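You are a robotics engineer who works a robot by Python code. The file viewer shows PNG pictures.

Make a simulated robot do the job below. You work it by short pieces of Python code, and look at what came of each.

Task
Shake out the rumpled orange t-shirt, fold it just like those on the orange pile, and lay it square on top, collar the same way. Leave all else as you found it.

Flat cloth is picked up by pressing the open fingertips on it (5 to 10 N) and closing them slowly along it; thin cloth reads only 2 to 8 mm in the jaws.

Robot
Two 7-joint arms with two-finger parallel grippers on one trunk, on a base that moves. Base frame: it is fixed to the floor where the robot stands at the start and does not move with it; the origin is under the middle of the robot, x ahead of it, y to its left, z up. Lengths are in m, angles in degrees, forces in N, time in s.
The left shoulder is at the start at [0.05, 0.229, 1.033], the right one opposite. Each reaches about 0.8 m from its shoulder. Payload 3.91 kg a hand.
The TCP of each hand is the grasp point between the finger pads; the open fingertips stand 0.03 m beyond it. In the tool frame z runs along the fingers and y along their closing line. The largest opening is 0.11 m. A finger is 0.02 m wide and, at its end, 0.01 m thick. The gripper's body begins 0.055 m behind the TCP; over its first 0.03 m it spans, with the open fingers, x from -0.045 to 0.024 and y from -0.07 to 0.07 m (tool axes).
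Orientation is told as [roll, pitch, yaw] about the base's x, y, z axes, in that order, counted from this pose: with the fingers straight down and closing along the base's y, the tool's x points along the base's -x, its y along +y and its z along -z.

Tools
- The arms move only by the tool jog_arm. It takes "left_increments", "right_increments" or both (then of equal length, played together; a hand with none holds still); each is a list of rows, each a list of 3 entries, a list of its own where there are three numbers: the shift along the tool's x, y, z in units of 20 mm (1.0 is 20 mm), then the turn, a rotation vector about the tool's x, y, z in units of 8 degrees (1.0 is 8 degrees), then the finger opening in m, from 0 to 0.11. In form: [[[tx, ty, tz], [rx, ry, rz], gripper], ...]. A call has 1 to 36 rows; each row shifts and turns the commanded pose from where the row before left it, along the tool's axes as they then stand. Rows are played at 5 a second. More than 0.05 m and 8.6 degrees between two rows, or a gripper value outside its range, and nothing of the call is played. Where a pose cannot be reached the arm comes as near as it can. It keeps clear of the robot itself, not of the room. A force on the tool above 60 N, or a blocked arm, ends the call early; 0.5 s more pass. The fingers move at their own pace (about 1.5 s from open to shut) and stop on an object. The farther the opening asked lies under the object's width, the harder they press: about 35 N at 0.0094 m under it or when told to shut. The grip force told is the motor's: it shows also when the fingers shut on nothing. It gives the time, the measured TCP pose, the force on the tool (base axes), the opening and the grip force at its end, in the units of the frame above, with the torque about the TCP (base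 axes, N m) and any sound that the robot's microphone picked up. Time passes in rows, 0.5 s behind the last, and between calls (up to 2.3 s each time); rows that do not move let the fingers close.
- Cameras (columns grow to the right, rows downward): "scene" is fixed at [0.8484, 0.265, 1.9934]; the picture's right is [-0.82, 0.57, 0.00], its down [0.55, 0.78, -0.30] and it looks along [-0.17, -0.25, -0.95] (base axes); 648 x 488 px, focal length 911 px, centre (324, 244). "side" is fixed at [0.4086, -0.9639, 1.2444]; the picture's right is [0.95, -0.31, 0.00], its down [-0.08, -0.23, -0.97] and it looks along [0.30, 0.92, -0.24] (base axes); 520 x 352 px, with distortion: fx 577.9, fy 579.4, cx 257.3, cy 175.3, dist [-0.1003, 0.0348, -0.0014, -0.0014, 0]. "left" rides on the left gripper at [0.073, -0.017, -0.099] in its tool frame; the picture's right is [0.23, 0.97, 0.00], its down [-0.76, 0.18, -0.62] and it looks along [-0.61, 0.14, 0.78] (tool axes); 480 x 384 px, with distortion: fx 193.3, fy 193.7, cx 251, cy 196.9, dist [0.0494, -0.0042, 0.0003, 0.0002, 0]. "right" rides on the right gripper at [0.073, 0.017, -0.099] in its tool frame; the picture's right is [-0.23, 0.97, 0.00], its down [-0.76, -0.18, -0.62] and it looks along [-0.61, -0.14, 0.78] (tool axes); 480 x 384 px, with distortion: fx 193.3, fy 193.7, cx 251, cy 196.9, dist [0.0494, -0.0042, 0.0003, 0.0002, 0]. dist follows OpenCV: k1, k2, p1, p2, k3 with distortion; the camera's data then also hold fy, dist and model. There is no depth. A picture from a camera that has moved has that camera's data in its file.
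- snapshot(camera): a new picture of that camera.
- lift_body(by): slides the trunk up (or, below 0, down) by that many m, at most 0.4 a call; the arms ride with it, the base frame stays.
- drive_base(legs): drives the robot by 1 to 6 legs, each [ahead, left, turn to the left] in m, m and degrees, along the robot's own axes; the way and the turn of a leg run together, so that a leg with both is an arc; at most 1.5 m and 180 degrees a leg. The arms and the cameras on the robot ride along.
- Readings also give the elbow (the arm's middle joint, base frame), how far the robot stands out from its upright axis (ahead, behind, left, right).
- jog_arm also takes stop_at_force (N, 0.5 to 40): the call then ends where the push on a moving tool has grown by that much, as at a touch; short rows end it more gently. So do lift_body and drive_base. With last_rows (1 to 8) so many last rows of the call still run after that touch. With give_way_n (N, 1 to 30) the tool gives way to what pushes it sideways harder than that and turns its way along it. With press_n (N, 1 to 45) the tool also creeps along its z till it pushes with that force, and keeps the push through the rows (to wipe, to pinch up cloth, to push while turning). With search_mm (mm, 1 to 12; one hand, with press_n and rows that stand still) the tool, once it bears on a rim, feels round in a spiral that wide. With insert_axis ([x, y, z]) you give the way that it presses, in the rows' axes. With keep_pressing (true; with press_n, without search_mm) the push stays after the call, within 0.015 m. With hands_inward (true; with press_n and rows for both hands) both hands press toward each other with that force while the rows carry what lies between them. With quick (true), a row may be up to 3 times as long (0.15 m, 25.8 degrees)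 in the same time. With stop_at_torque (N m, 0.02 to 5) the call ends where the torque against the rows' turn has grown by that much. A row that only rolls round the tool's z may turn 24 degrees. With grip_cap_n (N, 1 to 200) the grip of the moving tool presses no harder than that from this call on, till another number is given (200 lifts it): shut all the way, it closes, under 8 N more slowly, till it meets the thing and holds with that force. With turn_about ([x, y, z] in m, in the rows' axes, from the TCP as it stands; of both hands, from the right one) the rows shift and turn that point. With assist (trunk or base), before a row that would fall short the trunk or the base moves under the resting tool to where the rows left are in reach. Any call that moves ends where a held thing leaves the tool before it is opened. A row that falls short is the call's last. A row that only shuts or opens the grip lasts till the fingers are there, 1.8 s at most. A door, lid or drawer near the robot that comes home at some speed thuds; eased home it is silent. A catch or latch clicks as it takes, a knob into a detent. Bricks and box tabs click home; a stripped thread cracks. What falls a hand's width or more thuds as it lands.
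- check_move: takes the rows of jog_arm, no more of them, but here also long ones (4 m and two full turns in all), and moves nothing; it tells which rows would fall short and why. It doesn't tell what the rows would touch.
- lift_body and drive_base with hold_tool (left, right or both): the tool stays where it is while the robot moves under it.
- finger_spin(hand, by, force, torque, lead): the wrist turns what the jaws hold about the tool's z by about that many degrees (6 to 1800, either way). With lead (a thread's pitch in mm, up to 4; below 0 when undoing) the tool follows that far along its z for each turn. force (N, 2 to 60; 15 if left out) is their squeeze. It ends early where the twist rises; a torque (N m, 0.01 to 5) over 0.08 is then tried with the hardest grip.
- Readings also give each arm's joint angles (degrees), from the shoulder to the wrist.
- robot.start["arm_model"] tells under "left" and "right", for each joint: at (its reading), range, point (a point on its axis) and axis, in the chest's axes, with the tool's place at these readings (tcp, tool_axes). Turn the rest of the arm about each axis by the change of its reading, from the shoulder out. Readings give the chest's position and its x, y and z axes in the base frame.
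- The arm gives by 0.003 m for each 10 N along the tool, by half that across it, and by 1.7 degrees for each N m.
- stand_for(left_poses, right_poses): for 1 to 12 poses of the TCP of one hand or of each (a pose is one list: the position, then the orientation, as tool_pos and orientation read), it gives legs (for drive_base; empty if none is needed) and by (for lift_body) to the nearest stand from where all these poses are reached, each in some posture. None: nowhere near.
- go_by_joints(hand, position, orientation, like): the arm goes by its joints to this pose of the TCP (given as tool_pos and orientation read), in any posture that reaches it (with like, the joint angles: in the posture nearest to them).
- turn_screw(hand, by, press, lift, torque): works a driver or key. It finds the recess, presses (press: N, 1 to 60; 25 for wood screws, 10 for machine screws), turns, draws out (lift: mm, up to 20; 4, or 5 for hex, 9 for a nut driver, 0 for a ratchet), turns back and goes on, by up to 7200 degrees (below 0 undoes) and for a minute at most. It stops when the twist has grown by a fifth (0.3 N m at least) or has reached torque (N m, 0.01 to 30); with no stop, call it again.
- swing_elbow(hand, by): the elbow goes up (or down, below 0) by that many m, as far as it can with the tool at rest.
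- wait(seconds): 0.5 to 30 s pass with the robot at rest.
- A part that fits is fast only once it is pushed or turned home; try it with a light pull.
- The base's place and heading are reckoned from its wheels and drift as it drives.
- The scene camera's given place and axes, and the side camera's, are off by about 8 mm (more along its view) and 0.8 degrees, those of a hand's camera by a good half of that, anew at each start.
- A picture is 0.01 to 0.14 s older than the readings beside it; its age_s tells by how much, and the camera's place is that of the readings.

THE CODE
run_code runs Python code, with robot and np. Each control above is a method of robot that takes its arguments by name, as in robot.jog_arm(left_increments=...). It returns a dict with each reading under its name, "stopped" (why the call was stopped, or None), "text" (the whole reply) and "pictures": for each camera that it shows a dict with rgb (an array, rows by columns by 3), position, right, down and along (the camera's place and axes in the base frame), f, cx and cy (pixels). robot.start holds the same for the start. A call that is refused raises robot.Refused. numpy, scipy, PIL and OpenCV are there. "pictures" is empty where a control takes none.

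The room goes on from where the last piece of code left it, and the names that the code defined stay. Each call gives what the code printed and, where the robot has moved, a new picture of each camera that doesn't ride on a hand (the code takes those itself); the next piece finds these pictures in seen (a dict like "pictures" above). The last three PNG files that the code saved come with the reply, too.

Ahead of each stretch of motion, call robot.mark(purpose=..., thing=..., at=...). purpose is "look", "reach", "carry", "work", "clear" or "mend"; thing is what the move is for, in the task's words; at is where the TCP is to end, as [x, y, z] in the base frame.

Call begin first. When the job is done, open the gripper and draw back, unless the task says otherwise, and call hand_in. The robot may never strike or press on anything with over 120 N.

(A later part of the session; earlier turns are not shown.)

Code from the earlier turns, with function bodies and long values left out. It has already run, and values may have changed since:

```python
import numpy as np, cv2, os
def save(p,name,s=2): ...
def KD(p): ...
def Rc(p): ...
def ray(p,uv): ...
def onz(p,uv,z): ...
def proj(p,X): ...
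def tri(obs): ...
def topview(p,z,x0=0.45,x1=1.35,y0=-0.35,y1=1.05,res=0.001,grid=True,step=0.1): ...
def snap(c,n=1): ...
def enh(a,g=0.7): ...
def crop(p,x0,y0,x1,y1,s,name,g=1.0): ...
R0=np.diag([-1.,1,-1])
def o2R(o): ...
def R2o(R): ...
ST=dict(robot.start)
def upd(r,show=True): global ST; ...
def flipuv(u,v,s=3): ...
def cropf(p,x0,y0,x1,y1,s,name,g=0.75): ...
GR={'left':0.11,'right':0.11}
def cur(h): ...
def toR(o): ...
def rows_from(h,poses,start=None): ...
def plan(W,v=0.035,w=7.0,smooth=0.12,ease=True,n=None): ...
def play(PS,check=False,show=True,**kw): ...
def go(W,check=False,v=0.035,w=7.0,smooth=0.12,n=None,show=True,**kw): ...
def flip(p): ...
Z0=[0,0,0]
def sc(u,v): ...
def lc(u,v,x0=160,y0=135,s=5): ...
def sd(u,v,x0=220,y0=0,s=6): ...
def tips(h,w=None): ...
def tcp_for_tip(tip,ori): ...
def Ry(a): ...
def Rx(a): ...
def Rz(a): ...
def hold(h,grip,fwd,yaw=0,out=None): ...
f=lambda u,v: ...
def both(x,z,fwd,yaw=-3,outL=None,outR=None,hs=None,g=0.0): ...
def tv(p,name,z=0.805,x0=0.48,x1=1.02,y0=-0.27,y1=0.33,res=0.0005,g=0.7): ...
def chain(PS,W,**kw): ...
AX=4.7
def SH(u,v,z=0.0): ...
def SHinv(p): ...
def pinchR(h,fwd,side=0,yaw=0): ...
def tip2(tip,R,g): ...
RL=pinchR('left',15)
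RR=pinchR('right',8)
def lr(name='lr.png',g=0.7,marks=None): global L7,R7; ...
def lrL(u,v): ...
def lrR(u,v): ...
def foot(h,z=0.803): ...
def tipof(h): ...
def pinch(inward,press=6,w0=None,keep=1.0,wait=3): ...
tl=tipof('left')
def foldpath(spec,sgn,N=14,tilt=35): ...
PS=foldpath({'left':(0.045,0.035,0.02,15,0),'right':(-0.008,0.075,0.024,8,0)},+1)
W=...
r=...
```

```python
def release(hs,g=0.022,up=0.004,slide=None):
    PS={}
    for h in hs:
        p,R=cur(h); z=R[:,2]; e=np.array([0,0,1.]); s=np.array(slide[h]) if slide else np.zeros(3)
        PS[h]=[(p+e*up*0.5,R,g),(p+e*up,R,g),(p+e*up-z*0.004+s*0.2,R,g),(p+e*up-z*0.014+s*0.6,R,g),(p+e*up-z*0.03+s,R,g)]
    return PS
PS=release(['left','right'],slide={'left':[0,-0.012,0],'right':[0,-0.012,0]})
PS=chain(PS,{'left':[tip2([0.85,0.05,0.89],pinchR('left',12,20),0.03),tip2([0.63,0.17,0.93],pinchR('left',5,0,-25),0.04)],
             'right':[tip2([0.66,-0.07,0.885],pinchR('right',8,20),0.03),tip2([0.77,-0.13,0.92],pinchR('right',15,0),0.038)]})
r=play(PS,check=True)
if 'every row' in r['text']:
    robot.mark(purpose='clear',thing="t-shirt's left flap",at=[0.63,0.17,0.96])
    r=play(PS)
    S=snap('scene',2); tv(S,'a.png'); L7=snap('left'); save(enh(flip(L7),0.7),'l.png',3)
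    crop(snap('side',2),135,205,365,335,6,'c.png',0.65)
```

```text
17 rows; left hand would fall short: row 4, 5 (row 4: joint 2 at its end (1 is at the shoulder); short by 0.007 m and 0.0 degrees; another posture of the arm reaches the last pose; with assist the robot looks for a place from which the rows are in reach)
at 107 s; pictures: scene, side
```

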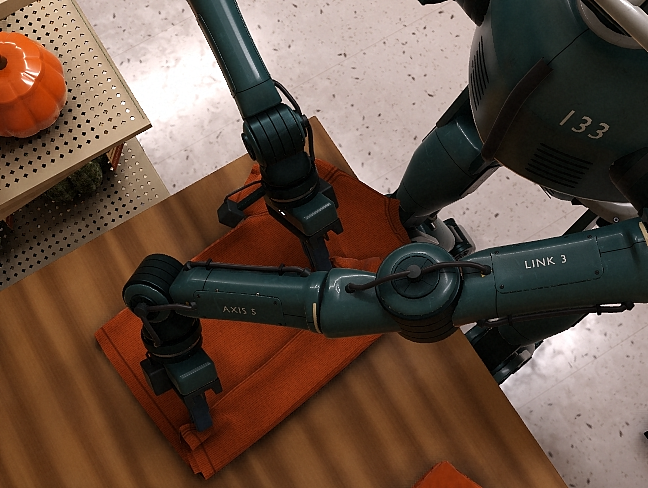

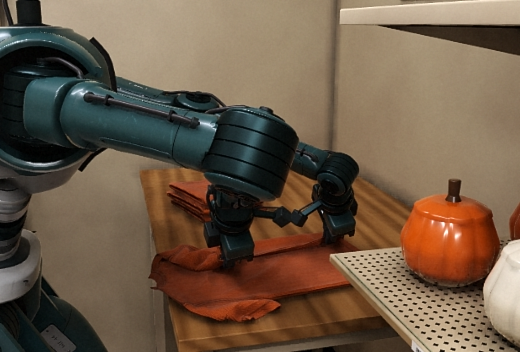

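```python
PS=release(['right'],slide={'right':[0,-0.012,0]})
u,v,z=SHinv(tipof('left'))
PS['left']=[tip2(SH(u,v+dv,z+dz),pinchR('left',15,a),0.022) for dv,dz,a in[(0,0.002,35),(0,0.004,35),(-0.005,0.007,33),(-0.015,0.014,29),(-0.027,0.026,24)]]
PS=chain(PS,{'left':[tip2([0.85,0.05,0.89],pinchR('left',12,12),0.03),tip2([0.63,0.17,0.93],pinchR('left',5,0,-25),0.04)],
             'right':[tip2([0.66,-0.07,0.885],pinchR('right',8,20),0.03),tip2([0.77,-0.13,0.92],pinchR('right',15,0),0.038)]})
r=play(PS,check=True)
if 'every row' in r['text']:
    robot.mark(purpose='clear',thing="t-shirt's left flap",at=[0.63,0.17,0.96])
    r=play(PS)
    S=snap('scene',2); tv(S,'a.png'); L7=snap('left'); save(enh(flip(L7),0.7),'l.png',3)
    crop(snap('side',2),135,205,365,335,6,'c.png',0.65)
```

```text
16 rows; every row is in reach
t 111.3 stopped: None
  left [0.6278, 0.1711, 0.9597] [0.0, -5.2, -20.2] F [0.1, -0.7, 0.0] w 0.0385 gf 0.0 elb [0.601, 0.4759, 1.119]
  right [0.7626, -0.1313, 0.9483] [-0.4, 15.0, -175.1] F [0.1, 0.4, -0.2] w 0.0389 gf 0.0 elb [0.5869, -0.3978, 1.2098]
  | left joints allow a turn about the tool's z of: [240.0, -100.0]
  | right joints allow a turn about the tool's z of: [100.0, -240.0]
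at 111 s; pictures: scene, side, a.png, l.png, c.png
```

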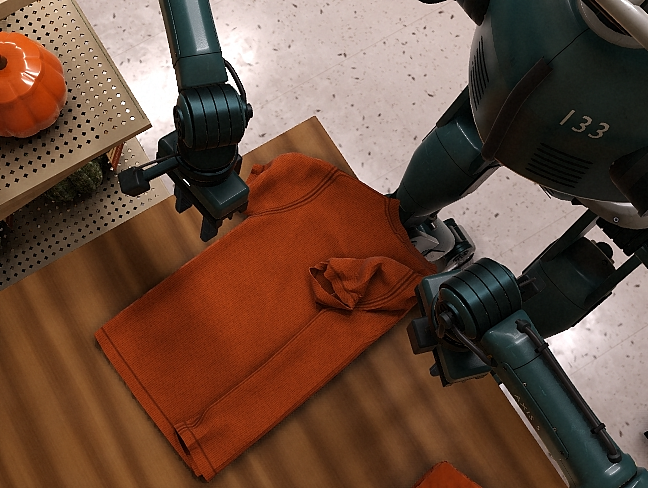

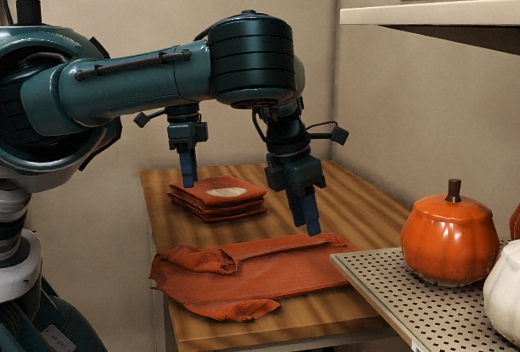

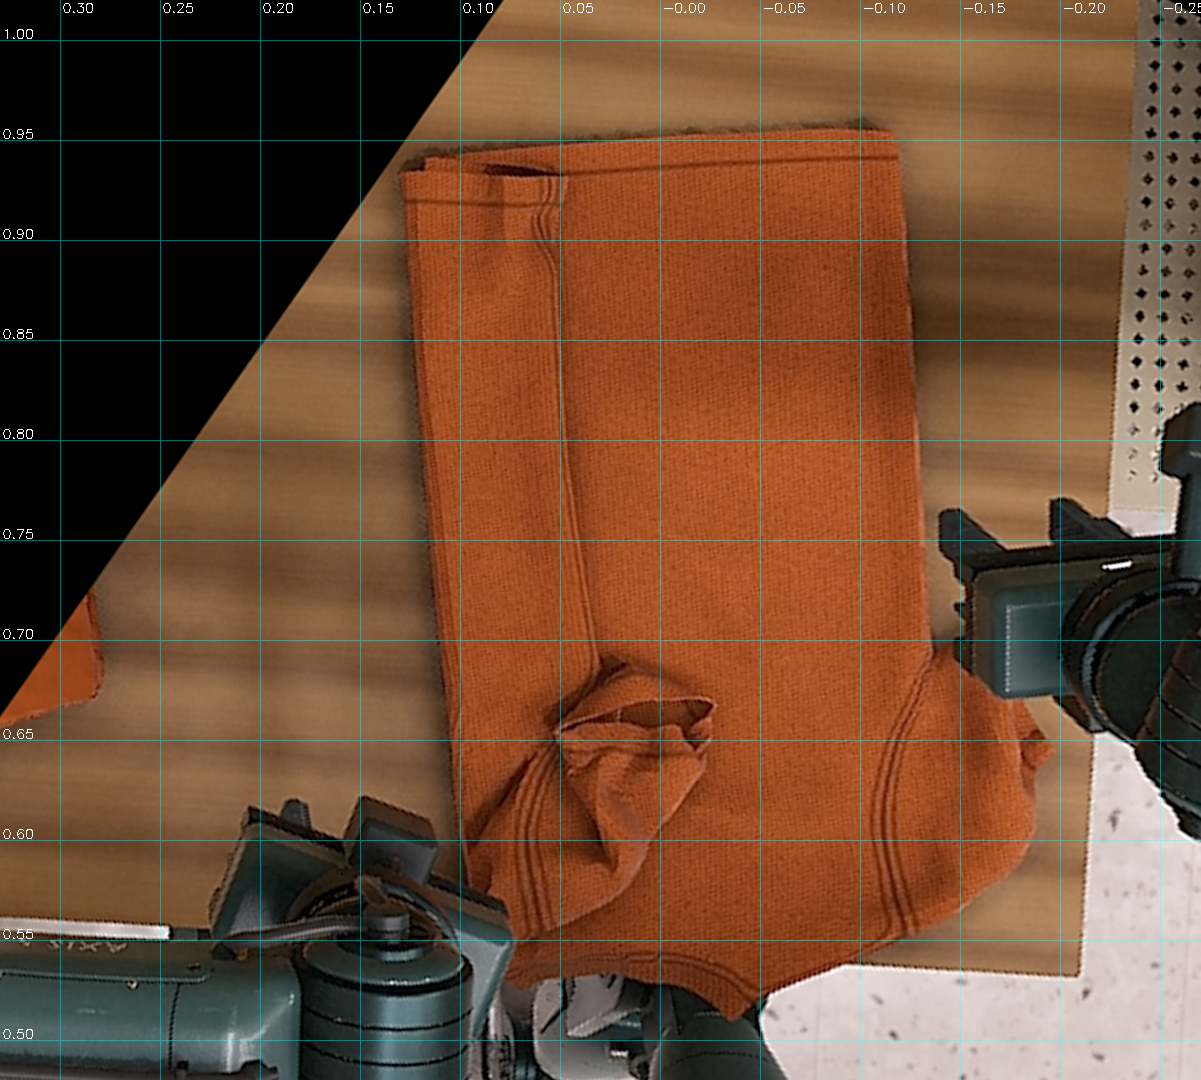

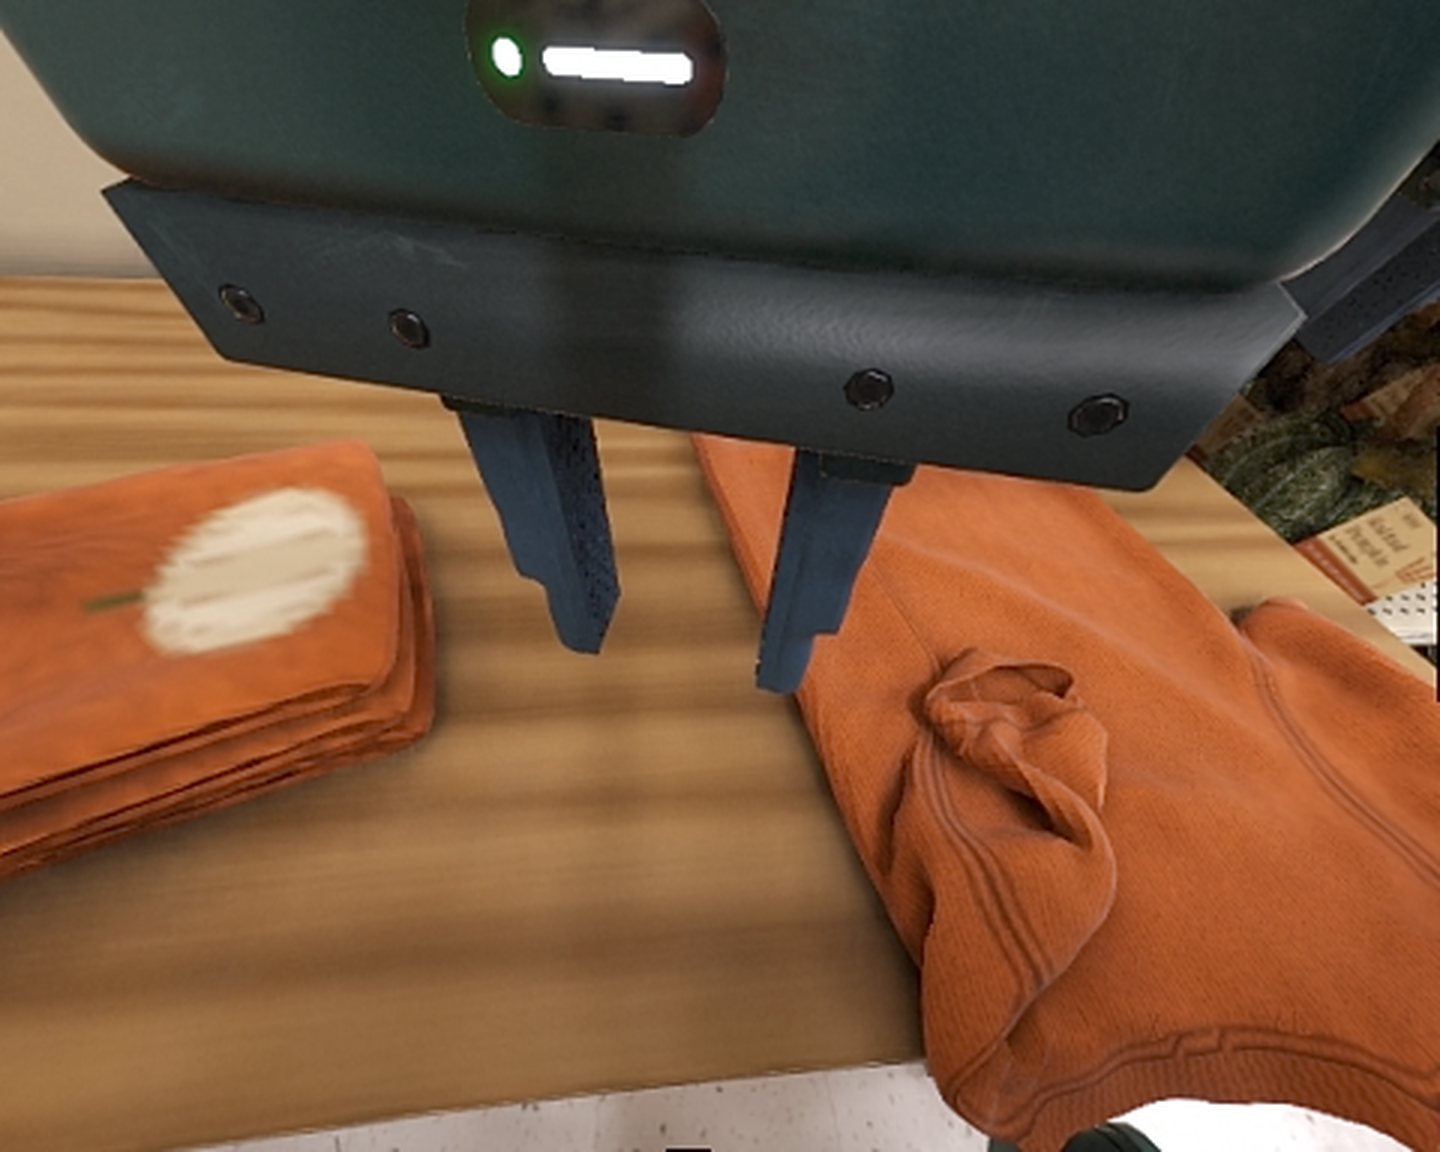

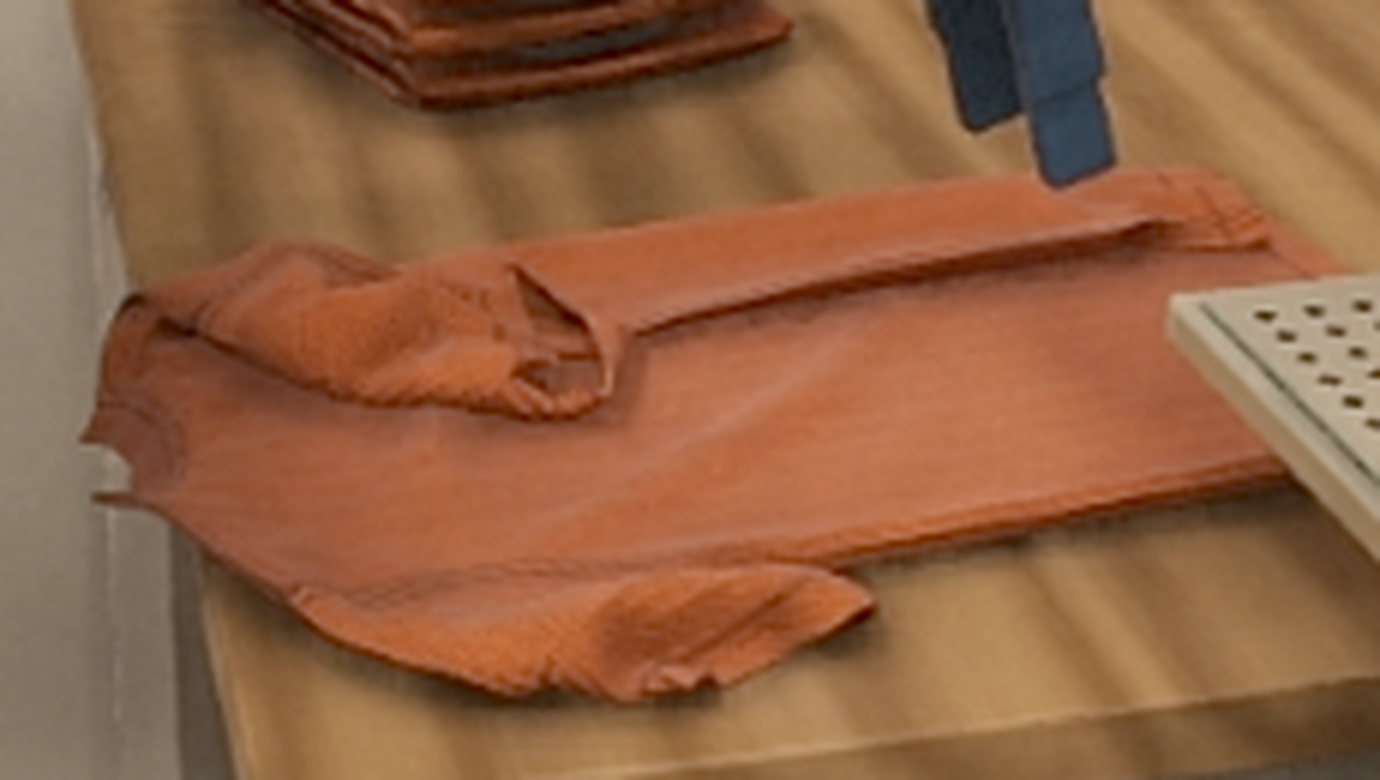

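```python
D=snap('side',2)
crop(S,295,240,435,330,10,'a.png',0.6); cropf(L7,285,200,385,350,8,'b.png',0.7)
def tvpix(p,x,y,z=0.805): return tuple(proj(p,[x,y,z])[0])
g=lambda u,v: sd(u,v,135,205,6)
print(tri([(S,tvpix(S,0.654,0.053)),(L7,flipuv(925,708)),(D,g(513,264))]))
print(tri([(S,tvpix(S,0.654,0.053)),(L7,flipuv(925,708))]))
print('right end',tri([(S,tvpix(S,0.667,-0.026)),(L7,flipuv(1073,675))]))
print('ridge',tri([(S,tvpix(S,0.585,0.018)),(L7,flipuv(1112,870))]))
print('tip',tri([(S,tvpix(S,0.552,0.06)),(L7,flipuv(1040,995))]))
```

```text
(array([0.6599, 0.0594, 0.8318]), [0.0021, 0.0039, 0.0044])
(array([0.6583, 0.0582, 0.8265]), [0.0015, 0.0015])
right end (array([ 0.6706, -0.0209,  0.8196]), [0.002, 0.002])
ridge (array([0.5909, 0.0235, 0.8307]), [0.0003, 0.0003])
tip (array([0.56  , 0.0659, 0.8305]), [0.0021, 0.0021])
at 111 s; pictures: a.png, b.png
```

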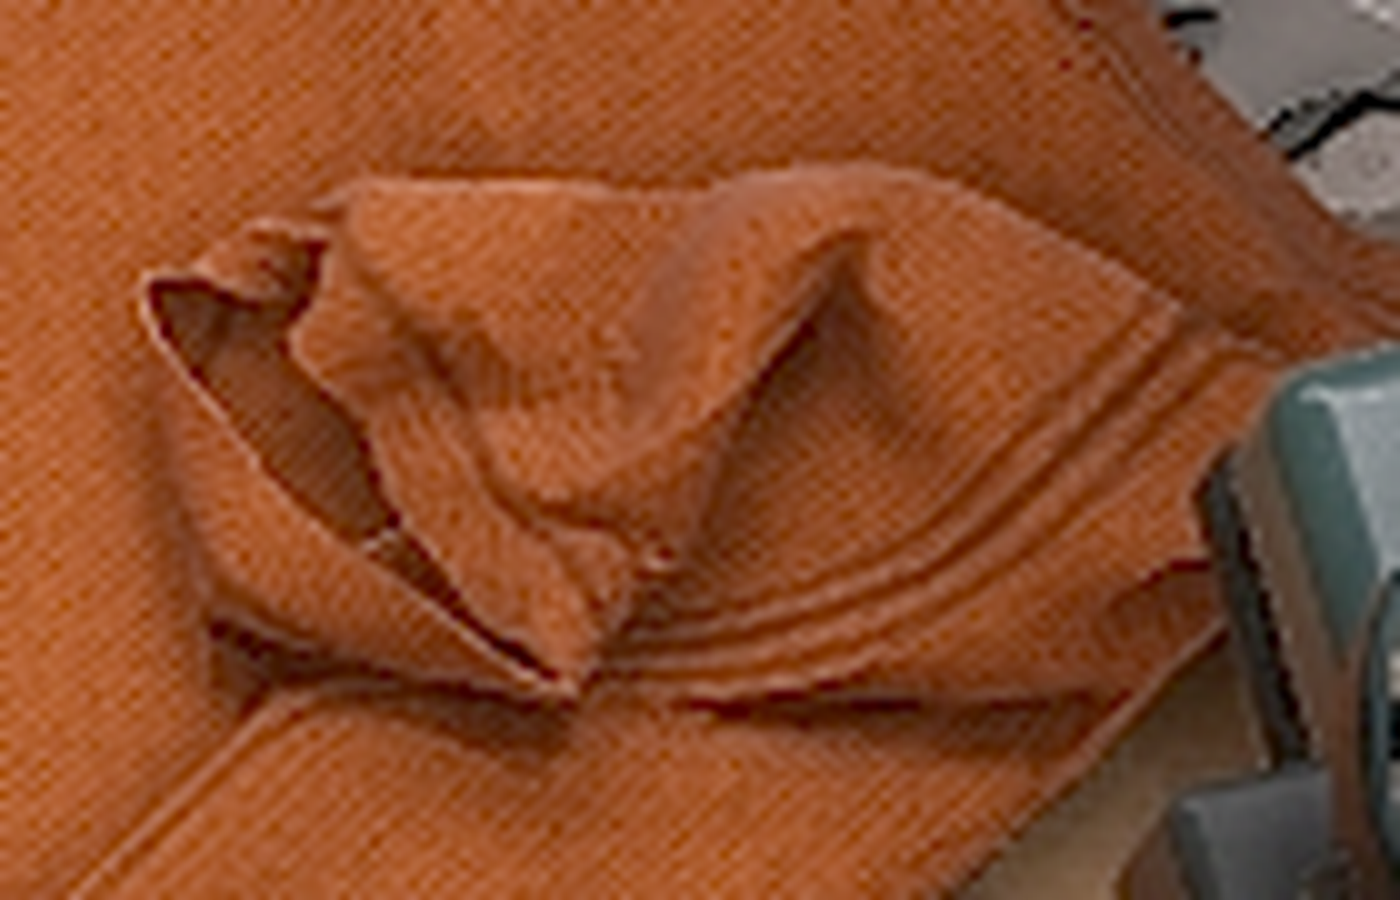

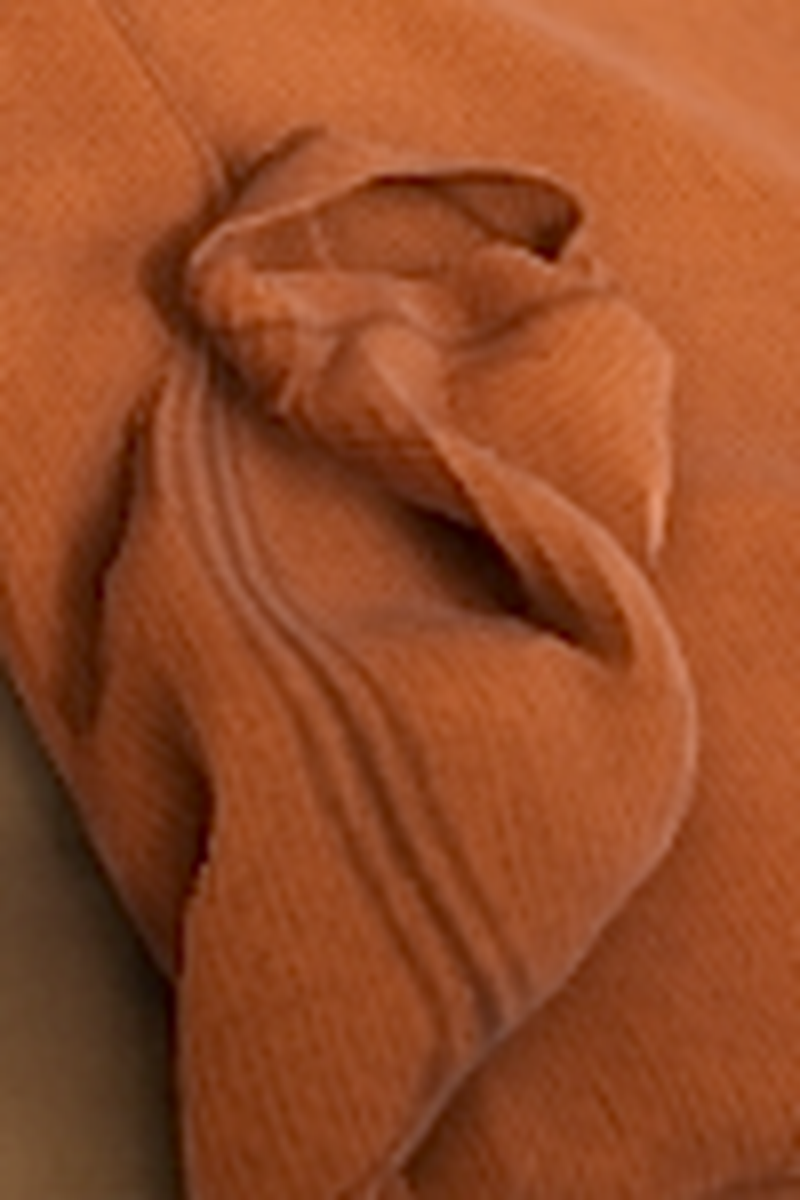

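```python
robot.mark(purpose='mend',thing='bunched left sleeve',at=[0.654,0.022,0.846])
RL=o2R([0,0,-95]); RR=pinchR('right',15)
W={'left':[tip2([0.654,0.024,0.853],RL,0.028)],'right':[tip2(SH(0.207,-0.153,0.06),RR,0.038)]}
r=go(W,check=True,w=8)
if 'every row' in r['text']:
    r=go(W,w=8)
    lr(marks={'left':foot('left',0.825),'right':foot('right')})
```

```text
11 rows; every row is in reach
t 114.0 stopped: None
  left [0.6531, 0.0243, 0.8825] [-0.3, 0.0, -95.5] F [0.2, -0.4, 0.3] w 0.0296 gf 0.0 elb [0.668, 0.324, 1.0889]
  right [0.9017, -0.1154, 0.8898] [0.1, 15.1, -175.5] F [0.0, 0.5, -0.3] w 0.0389 gf 0.2 elb [0.6479, -0.3189, 1.167]
  | left joints allow a turn about the tool's z of: [170.0, -180.0]
  | right joints allow a turn about the tool's z of: [120.0, -220.0]
at 114 s; pictures: scene, side, lr.png
```

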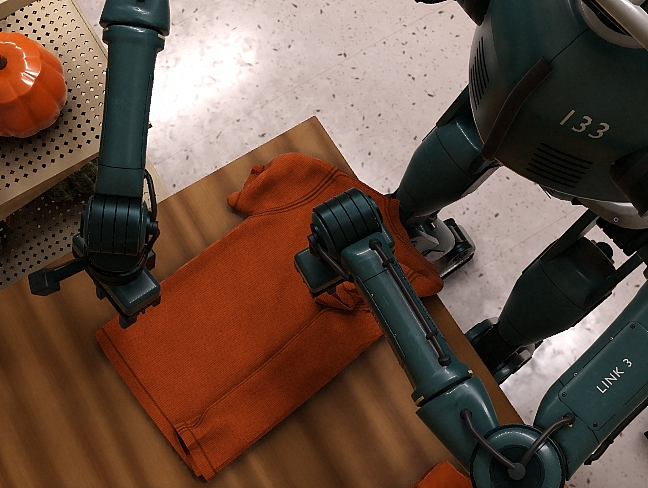

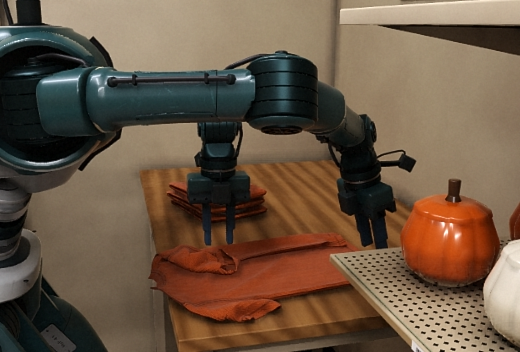

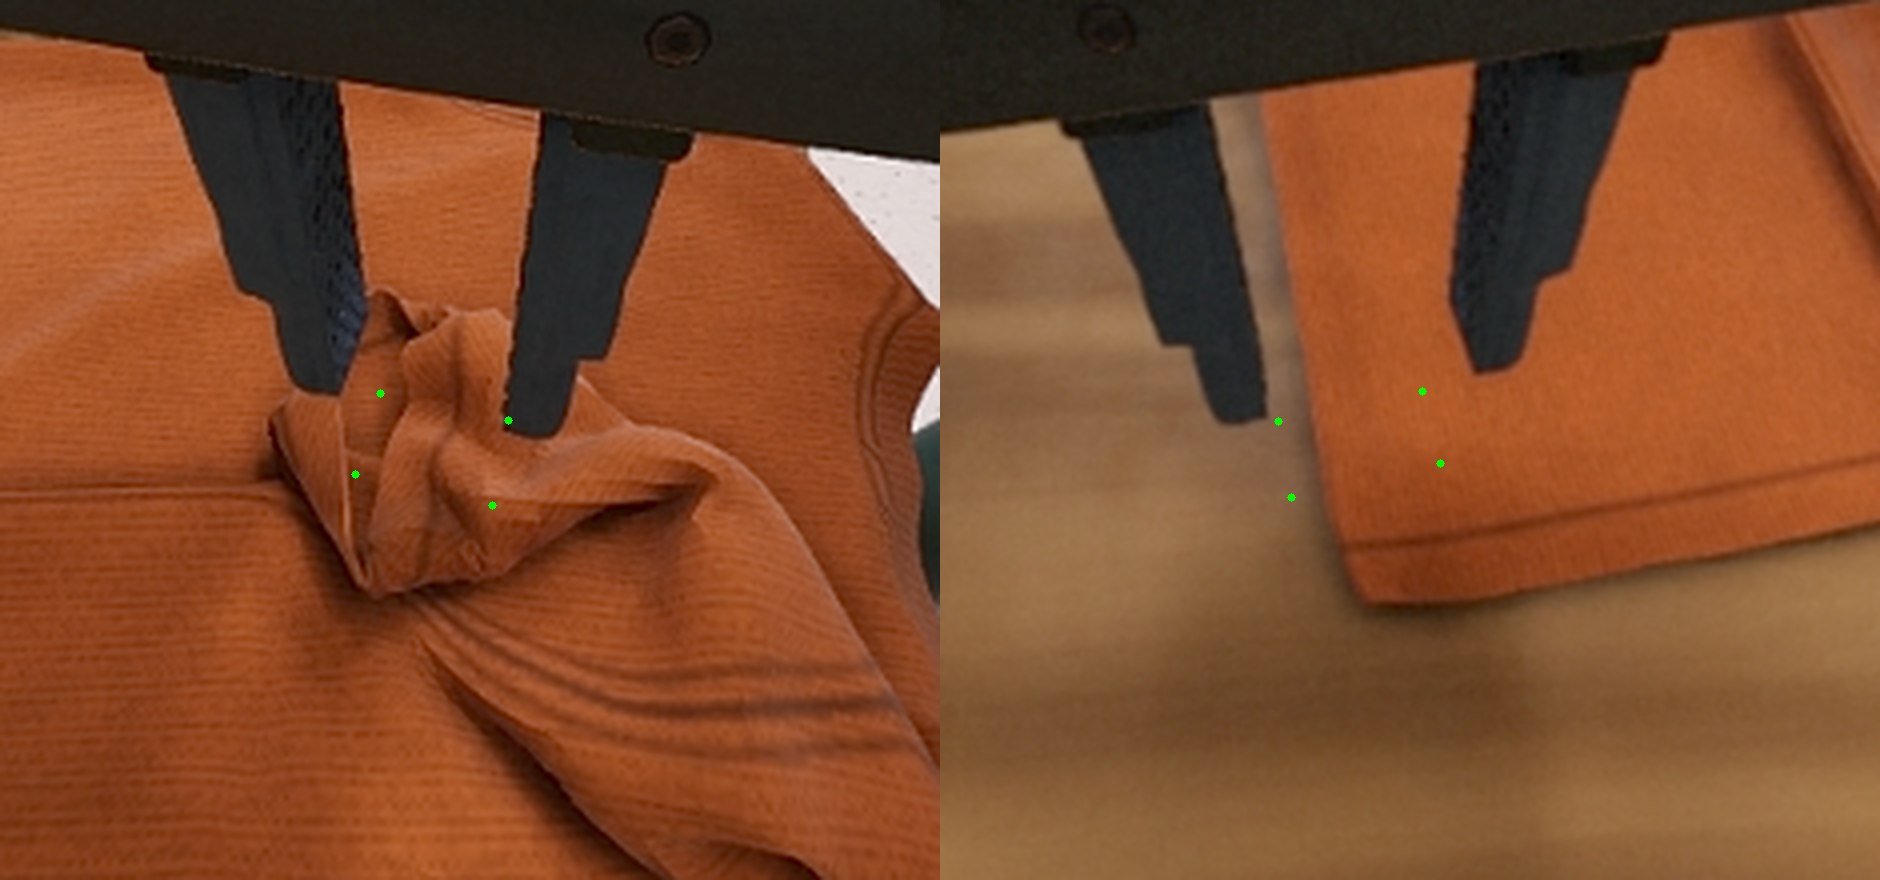

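```python
W={'left':[tip2([0.650,0.016,0.835],RL,0.026),tip2([0.650,0.016,0.813],RL,0.026)]}
PS=plan(W,v=0.012); p,R,_=PS['left'][-1]
PS['left']+=[(p,R,0.018),(p,R,0.0),(p,R,0.0),(p,R,0.0),(p,R,0.0)]
r=play(PS)
L7=snap('left'); cropf(L7,130,130,350,330,4,'b.png',0.7)
```

```text
t 116.9 stopped: None
  left [0.6496, 0.016, 0.843] [0.1, 0.1, -95.0] F [0.1, -0.6, 0.2] w 0.0015 gf 24.4 elb [0.665, 0.314, 1.0711]
  right [0.9015, -0.1153, 0.8898] [0.1, 15.2, -175.5] F [0.0, 0.6, -0.2] w 0.0389 gf 0.1 elb [0.6479, -0.3189, 1.167]
  | left joints allow a turn about the tool's z of: [170.0, -190.0]
at 117 s; pictures: scene, side, b.png
```

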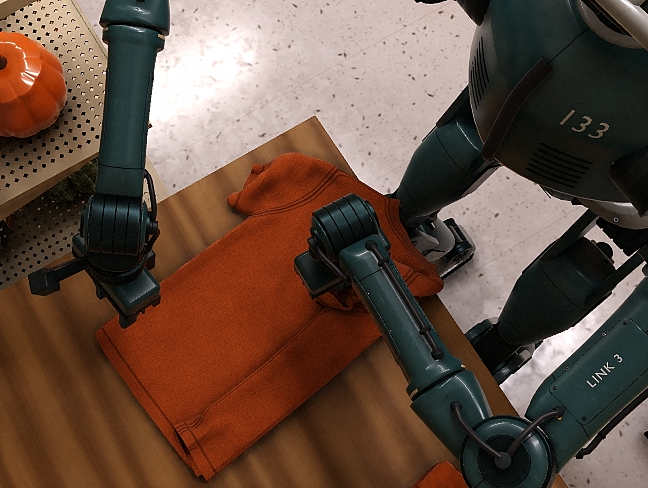

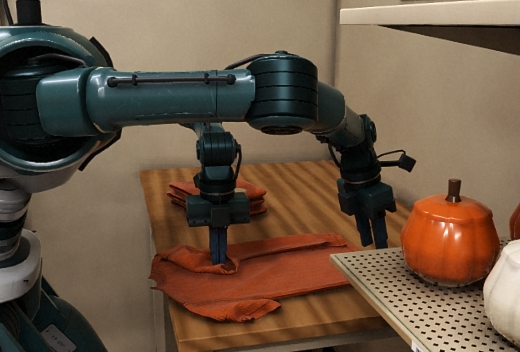

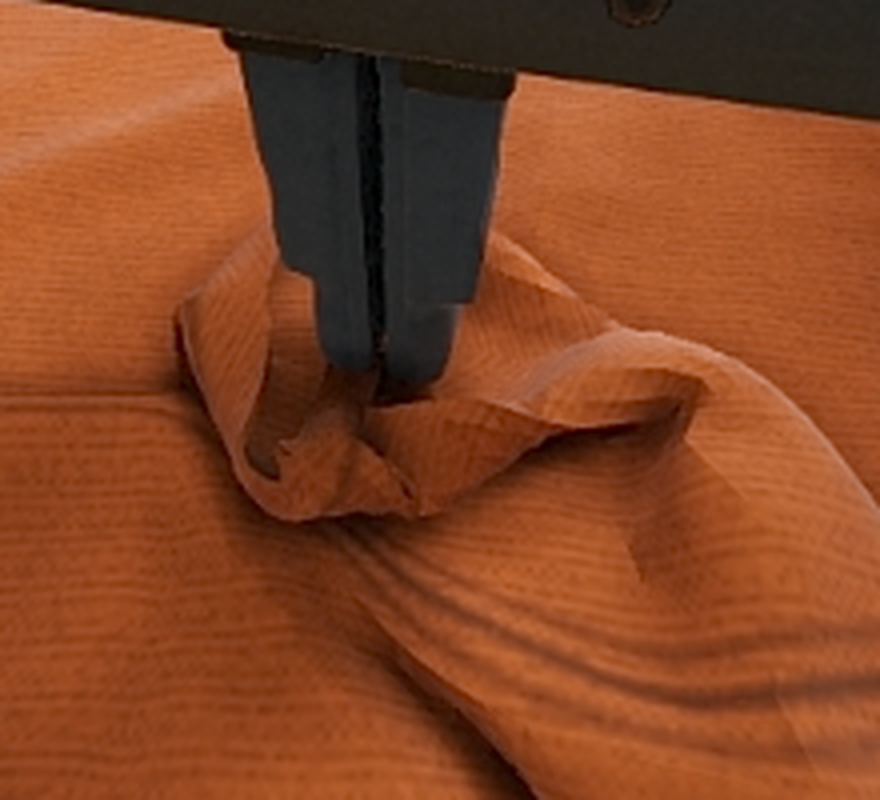

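```python
W={'left':[tip2([0.642,0.0,0.828],o2R([0,0,-105]),0),tip2([0.632,-0.028,0.826],Rz(-120)@Rx(-8)@R0,0),tip2([0.627,-0.045,0.818],Rz(-130)@Rx(-15)@R0,0)]}
print(W['left'][-1][1][:,2])
r=go(W,check=True,v=0.012,w=5)
if 'every row' in r['text']:
    r=go(W,v=0.012,w=5)
    L7=snap('left'); cropf(L7,90,130,390,384,4,'b.png',0.7); S=snap('scene'); crop(S,260,190,460,340,7,'a.png',0.6)
    crop(snap('side',2),135,205,365,335,6,'c.png',0.65)
```

```text
[-0.1983  0.1664 -0.9659]
10 rows; every row is in reach
t 119.3 stopped: None
  left [0.6342, -0.0498, 0.8469] [-15.2, -0.1, -129.8] F [-0.1, -0.6, -0.2] w 0.0015 gf 24.8 elb [0.6629, 0.216, 1.071]
  right [0.9015, -0.1153, 0.8897] [0.1, 15.1, -175.5] F [0.0, 0.4, -0.3] w 0.0389 gf 0.0 elb [0.6479, -0.3189, 1.167]
  | left joints allow a turn about the tool's z of: [130.0, -210.0]
at 119 s; pictures: scene, side, b.png, a.png, c.png
```

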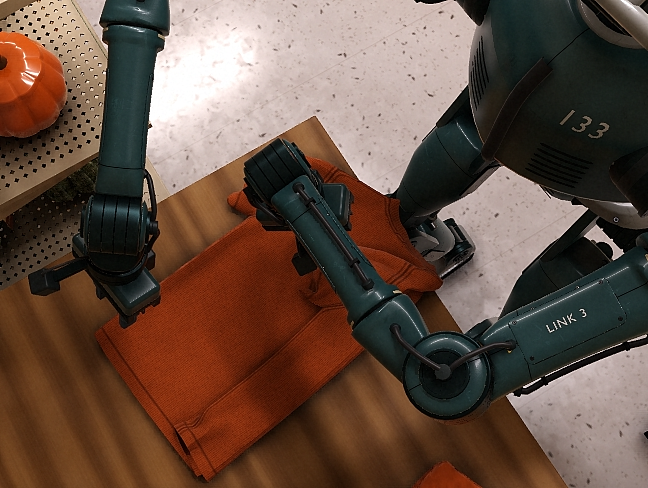

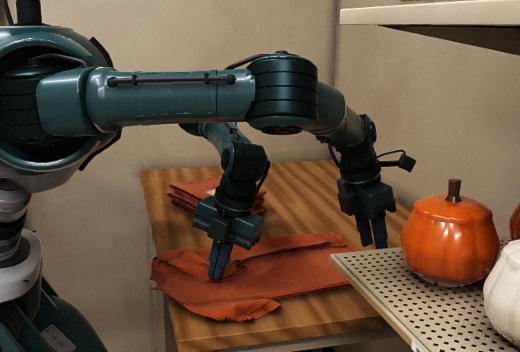

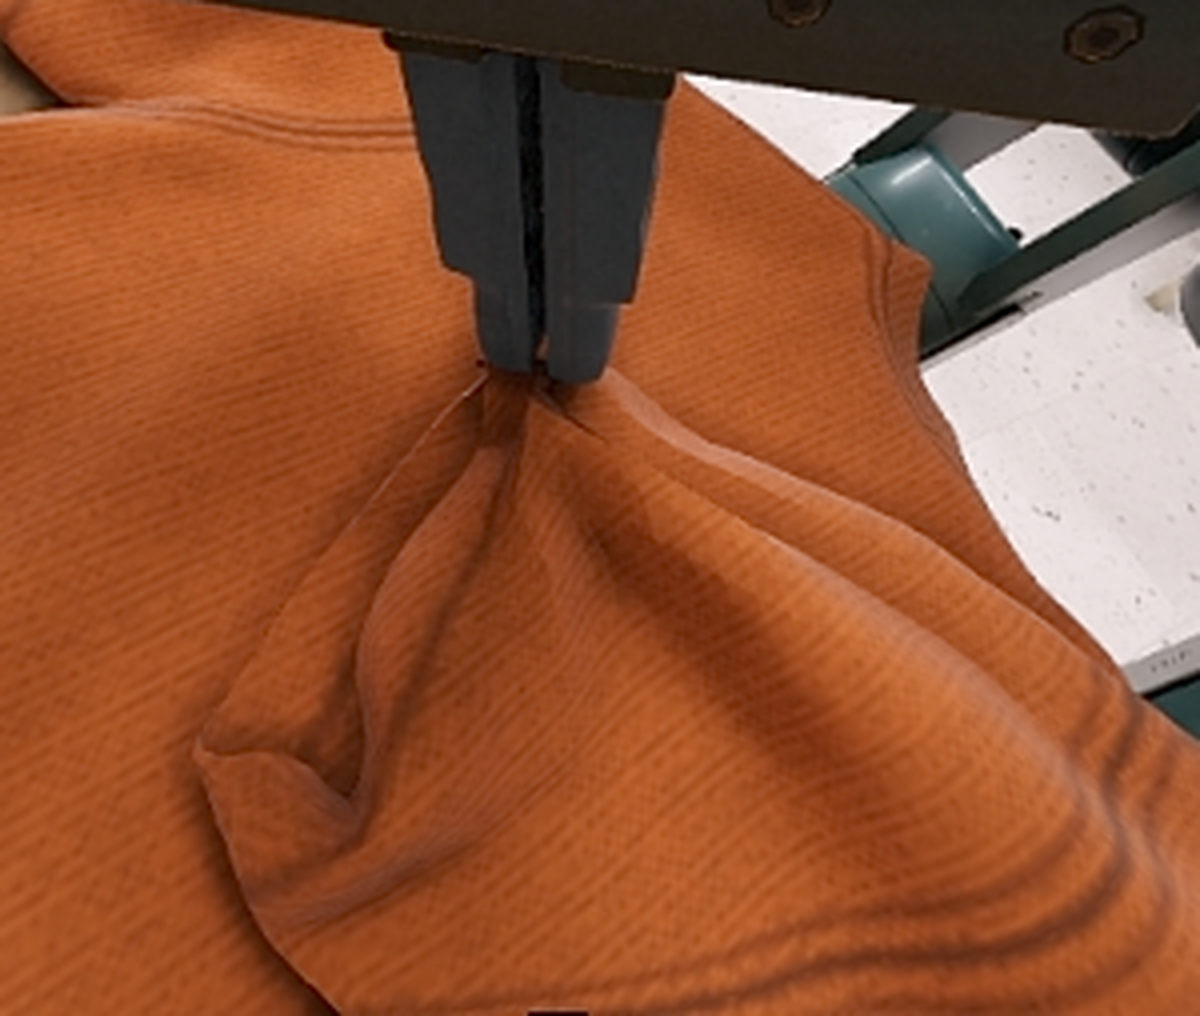

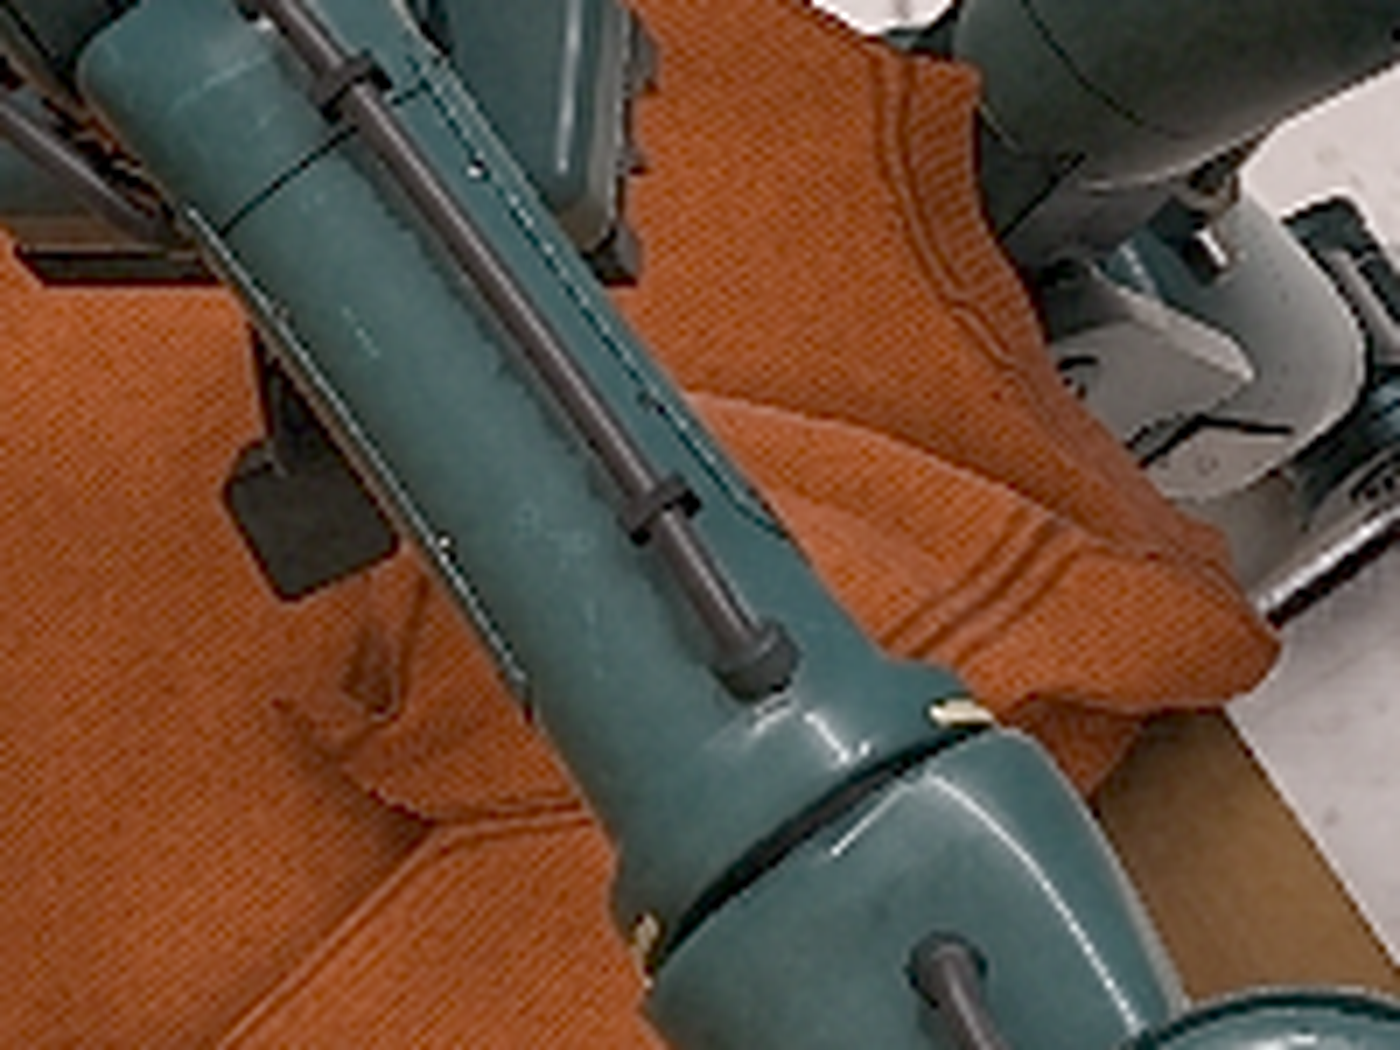

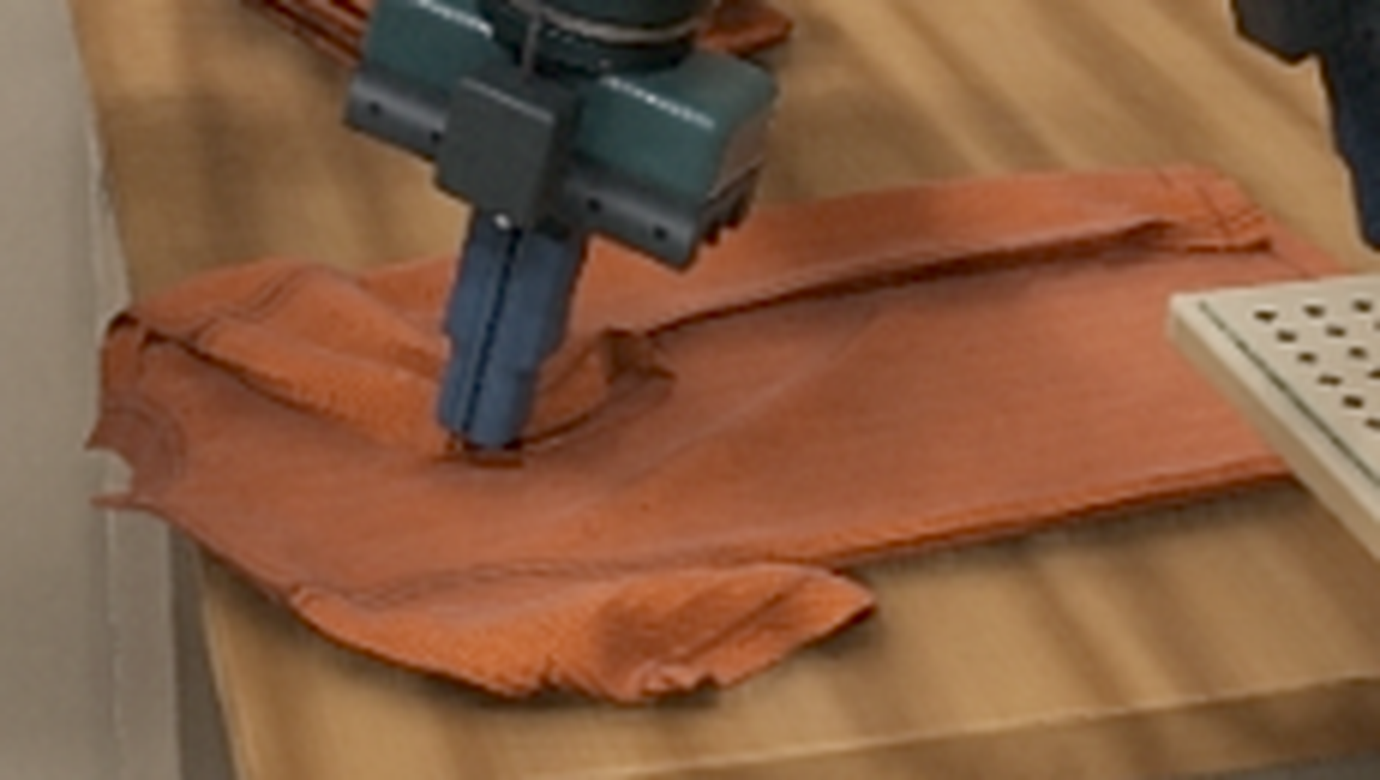

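```python
def pinchR(h,fwd,side=0,yaw=0): return Rz(AX+yaw)@Rx(side)@Ry(-fwd)@o2R([0,0,180])
PS=release(['left'],g=0.02,up=0.002,slide={'left':[0.004,-0.006,0]})
RL=pinchR('left',8)
PS=chain(PS,{'left':[tip2([0.645,-0.10,0.875],Rz(-160)@R0,0.03),tip2([0.66,-0.175,0.865],RL,0.042)]})
r=play(PS,check=True)
if 'every row' in r['text']:
    robot.mark(purpose='reach',thing="t-shirt's right side: cuff and hem",at=[0.655,-0.18,0.84])
    r=play(PS)
    S=snap('scene',2); tv(S,'a.png'); L8=snap('left'); cropf(L8,110,130,370,384,4,'b.png',0.7)
    D=snap('side',2); crop(D,135,205,365,335,6,'c.png',0.65)
```

```text
14 rows; left hand would fall short: row 14 (row 14: joint 2 at its end (1 is at the shoulder); short by 0.008 m and 2.0 degrees; no clear posture reaches the last pose from here; it does with the base -0.071 m ahead and -0.071 to the left; it does with the tool turned by [-10.0, -11.0, -1.0] degrees about the base axes; with assist the robot looks for a place from which the rows are in reach)
at 119 s; pictures: scene, side
```

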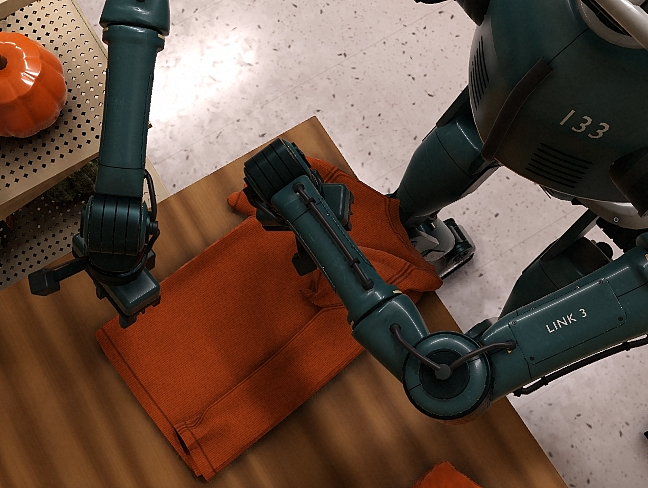

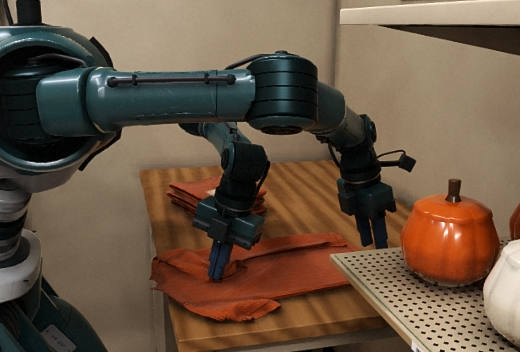

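```python
PS=release(['left'],g=0.02,up=0.002,slide={'left':[0.004,-0.006,0]})
PS=chain(PS,{'left':[tip2([0.645,-0.085,0.87],Rz(-155)@R0,0.03),tip2([0.655,-0.135,0.865],RL,0.042)]})
r=play(PS,check=True)
if 'every row' in r['text']:
    robot.mark(purpose='reach',thing="t-shirt's right side: cuff and hem",at=[0.655,-0.18,0.84])
    r=play(PS)
    r=upd(robot.drive_base(legs=[[0,-0.038,0]],hold_tool='right')); print(ST['robot x, y, heading'],ST['left_joint angles'])
    S=snap('scene',2); tv(S,'a.png'); L8=snap('left'); cropf(L8,110,130,370,384,4,'b.png',0.7)
    D=snap('side',2); crop(D,135,205,365,335,6,'c.png',0.65)
```

```text
14 rows; every row is in reach
t 122.6 stopped: None
  left [0.6504, -0.136, 0.8952] [-0.1, 8.0, -175.3] F [-0.1, -0.7, -0.1] w 0.0403 gf 0.0 elb [0.6552, 0.1589, 1.116]
  right [0.9015, -0.1153, 0.8898] [0.1, 15.2, -175.5] F [0.0, 0.5, -0.1] w 0.0389 gf 0.0 elb [0.6479, -0.3189, 1.167]
  | left joints allow a turn about the tool's z of: [90.0, -260.0]
t 125.7 stopped: stopped in leg 1: the robot was blocked (the scanner: something stands in the base's way); the commanded pose is now the measured one
  left [0.6503, -0.1642, 0.8953] [0.0, 8.0, -175.2] F [-0.1, -0.6, 0.2] w 0.0403 gf 0.0 elb [0.6549, 0.1301, 1.121]
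  right [0.9015, -0.1144, 0.8899] [0.1, 15.2, -175.5] F [0.2, 0.5, -0.1] w 0.0389 gf 0.0 elb [0.6579, -0.3249, 1.1711]
  | stops so far: 1
  | stopped in leg 1: the robot was blocked (the scanner: something stands in the base's way); the commanded pose is now the measured one
[0.3182, 0.0165, 0.0] [84.6, -17.9, -97.8, 81.4, 78.0, -85.2, -74.6]
at 126 s; pictures: scene, side, a.png, b.png, c.png
```

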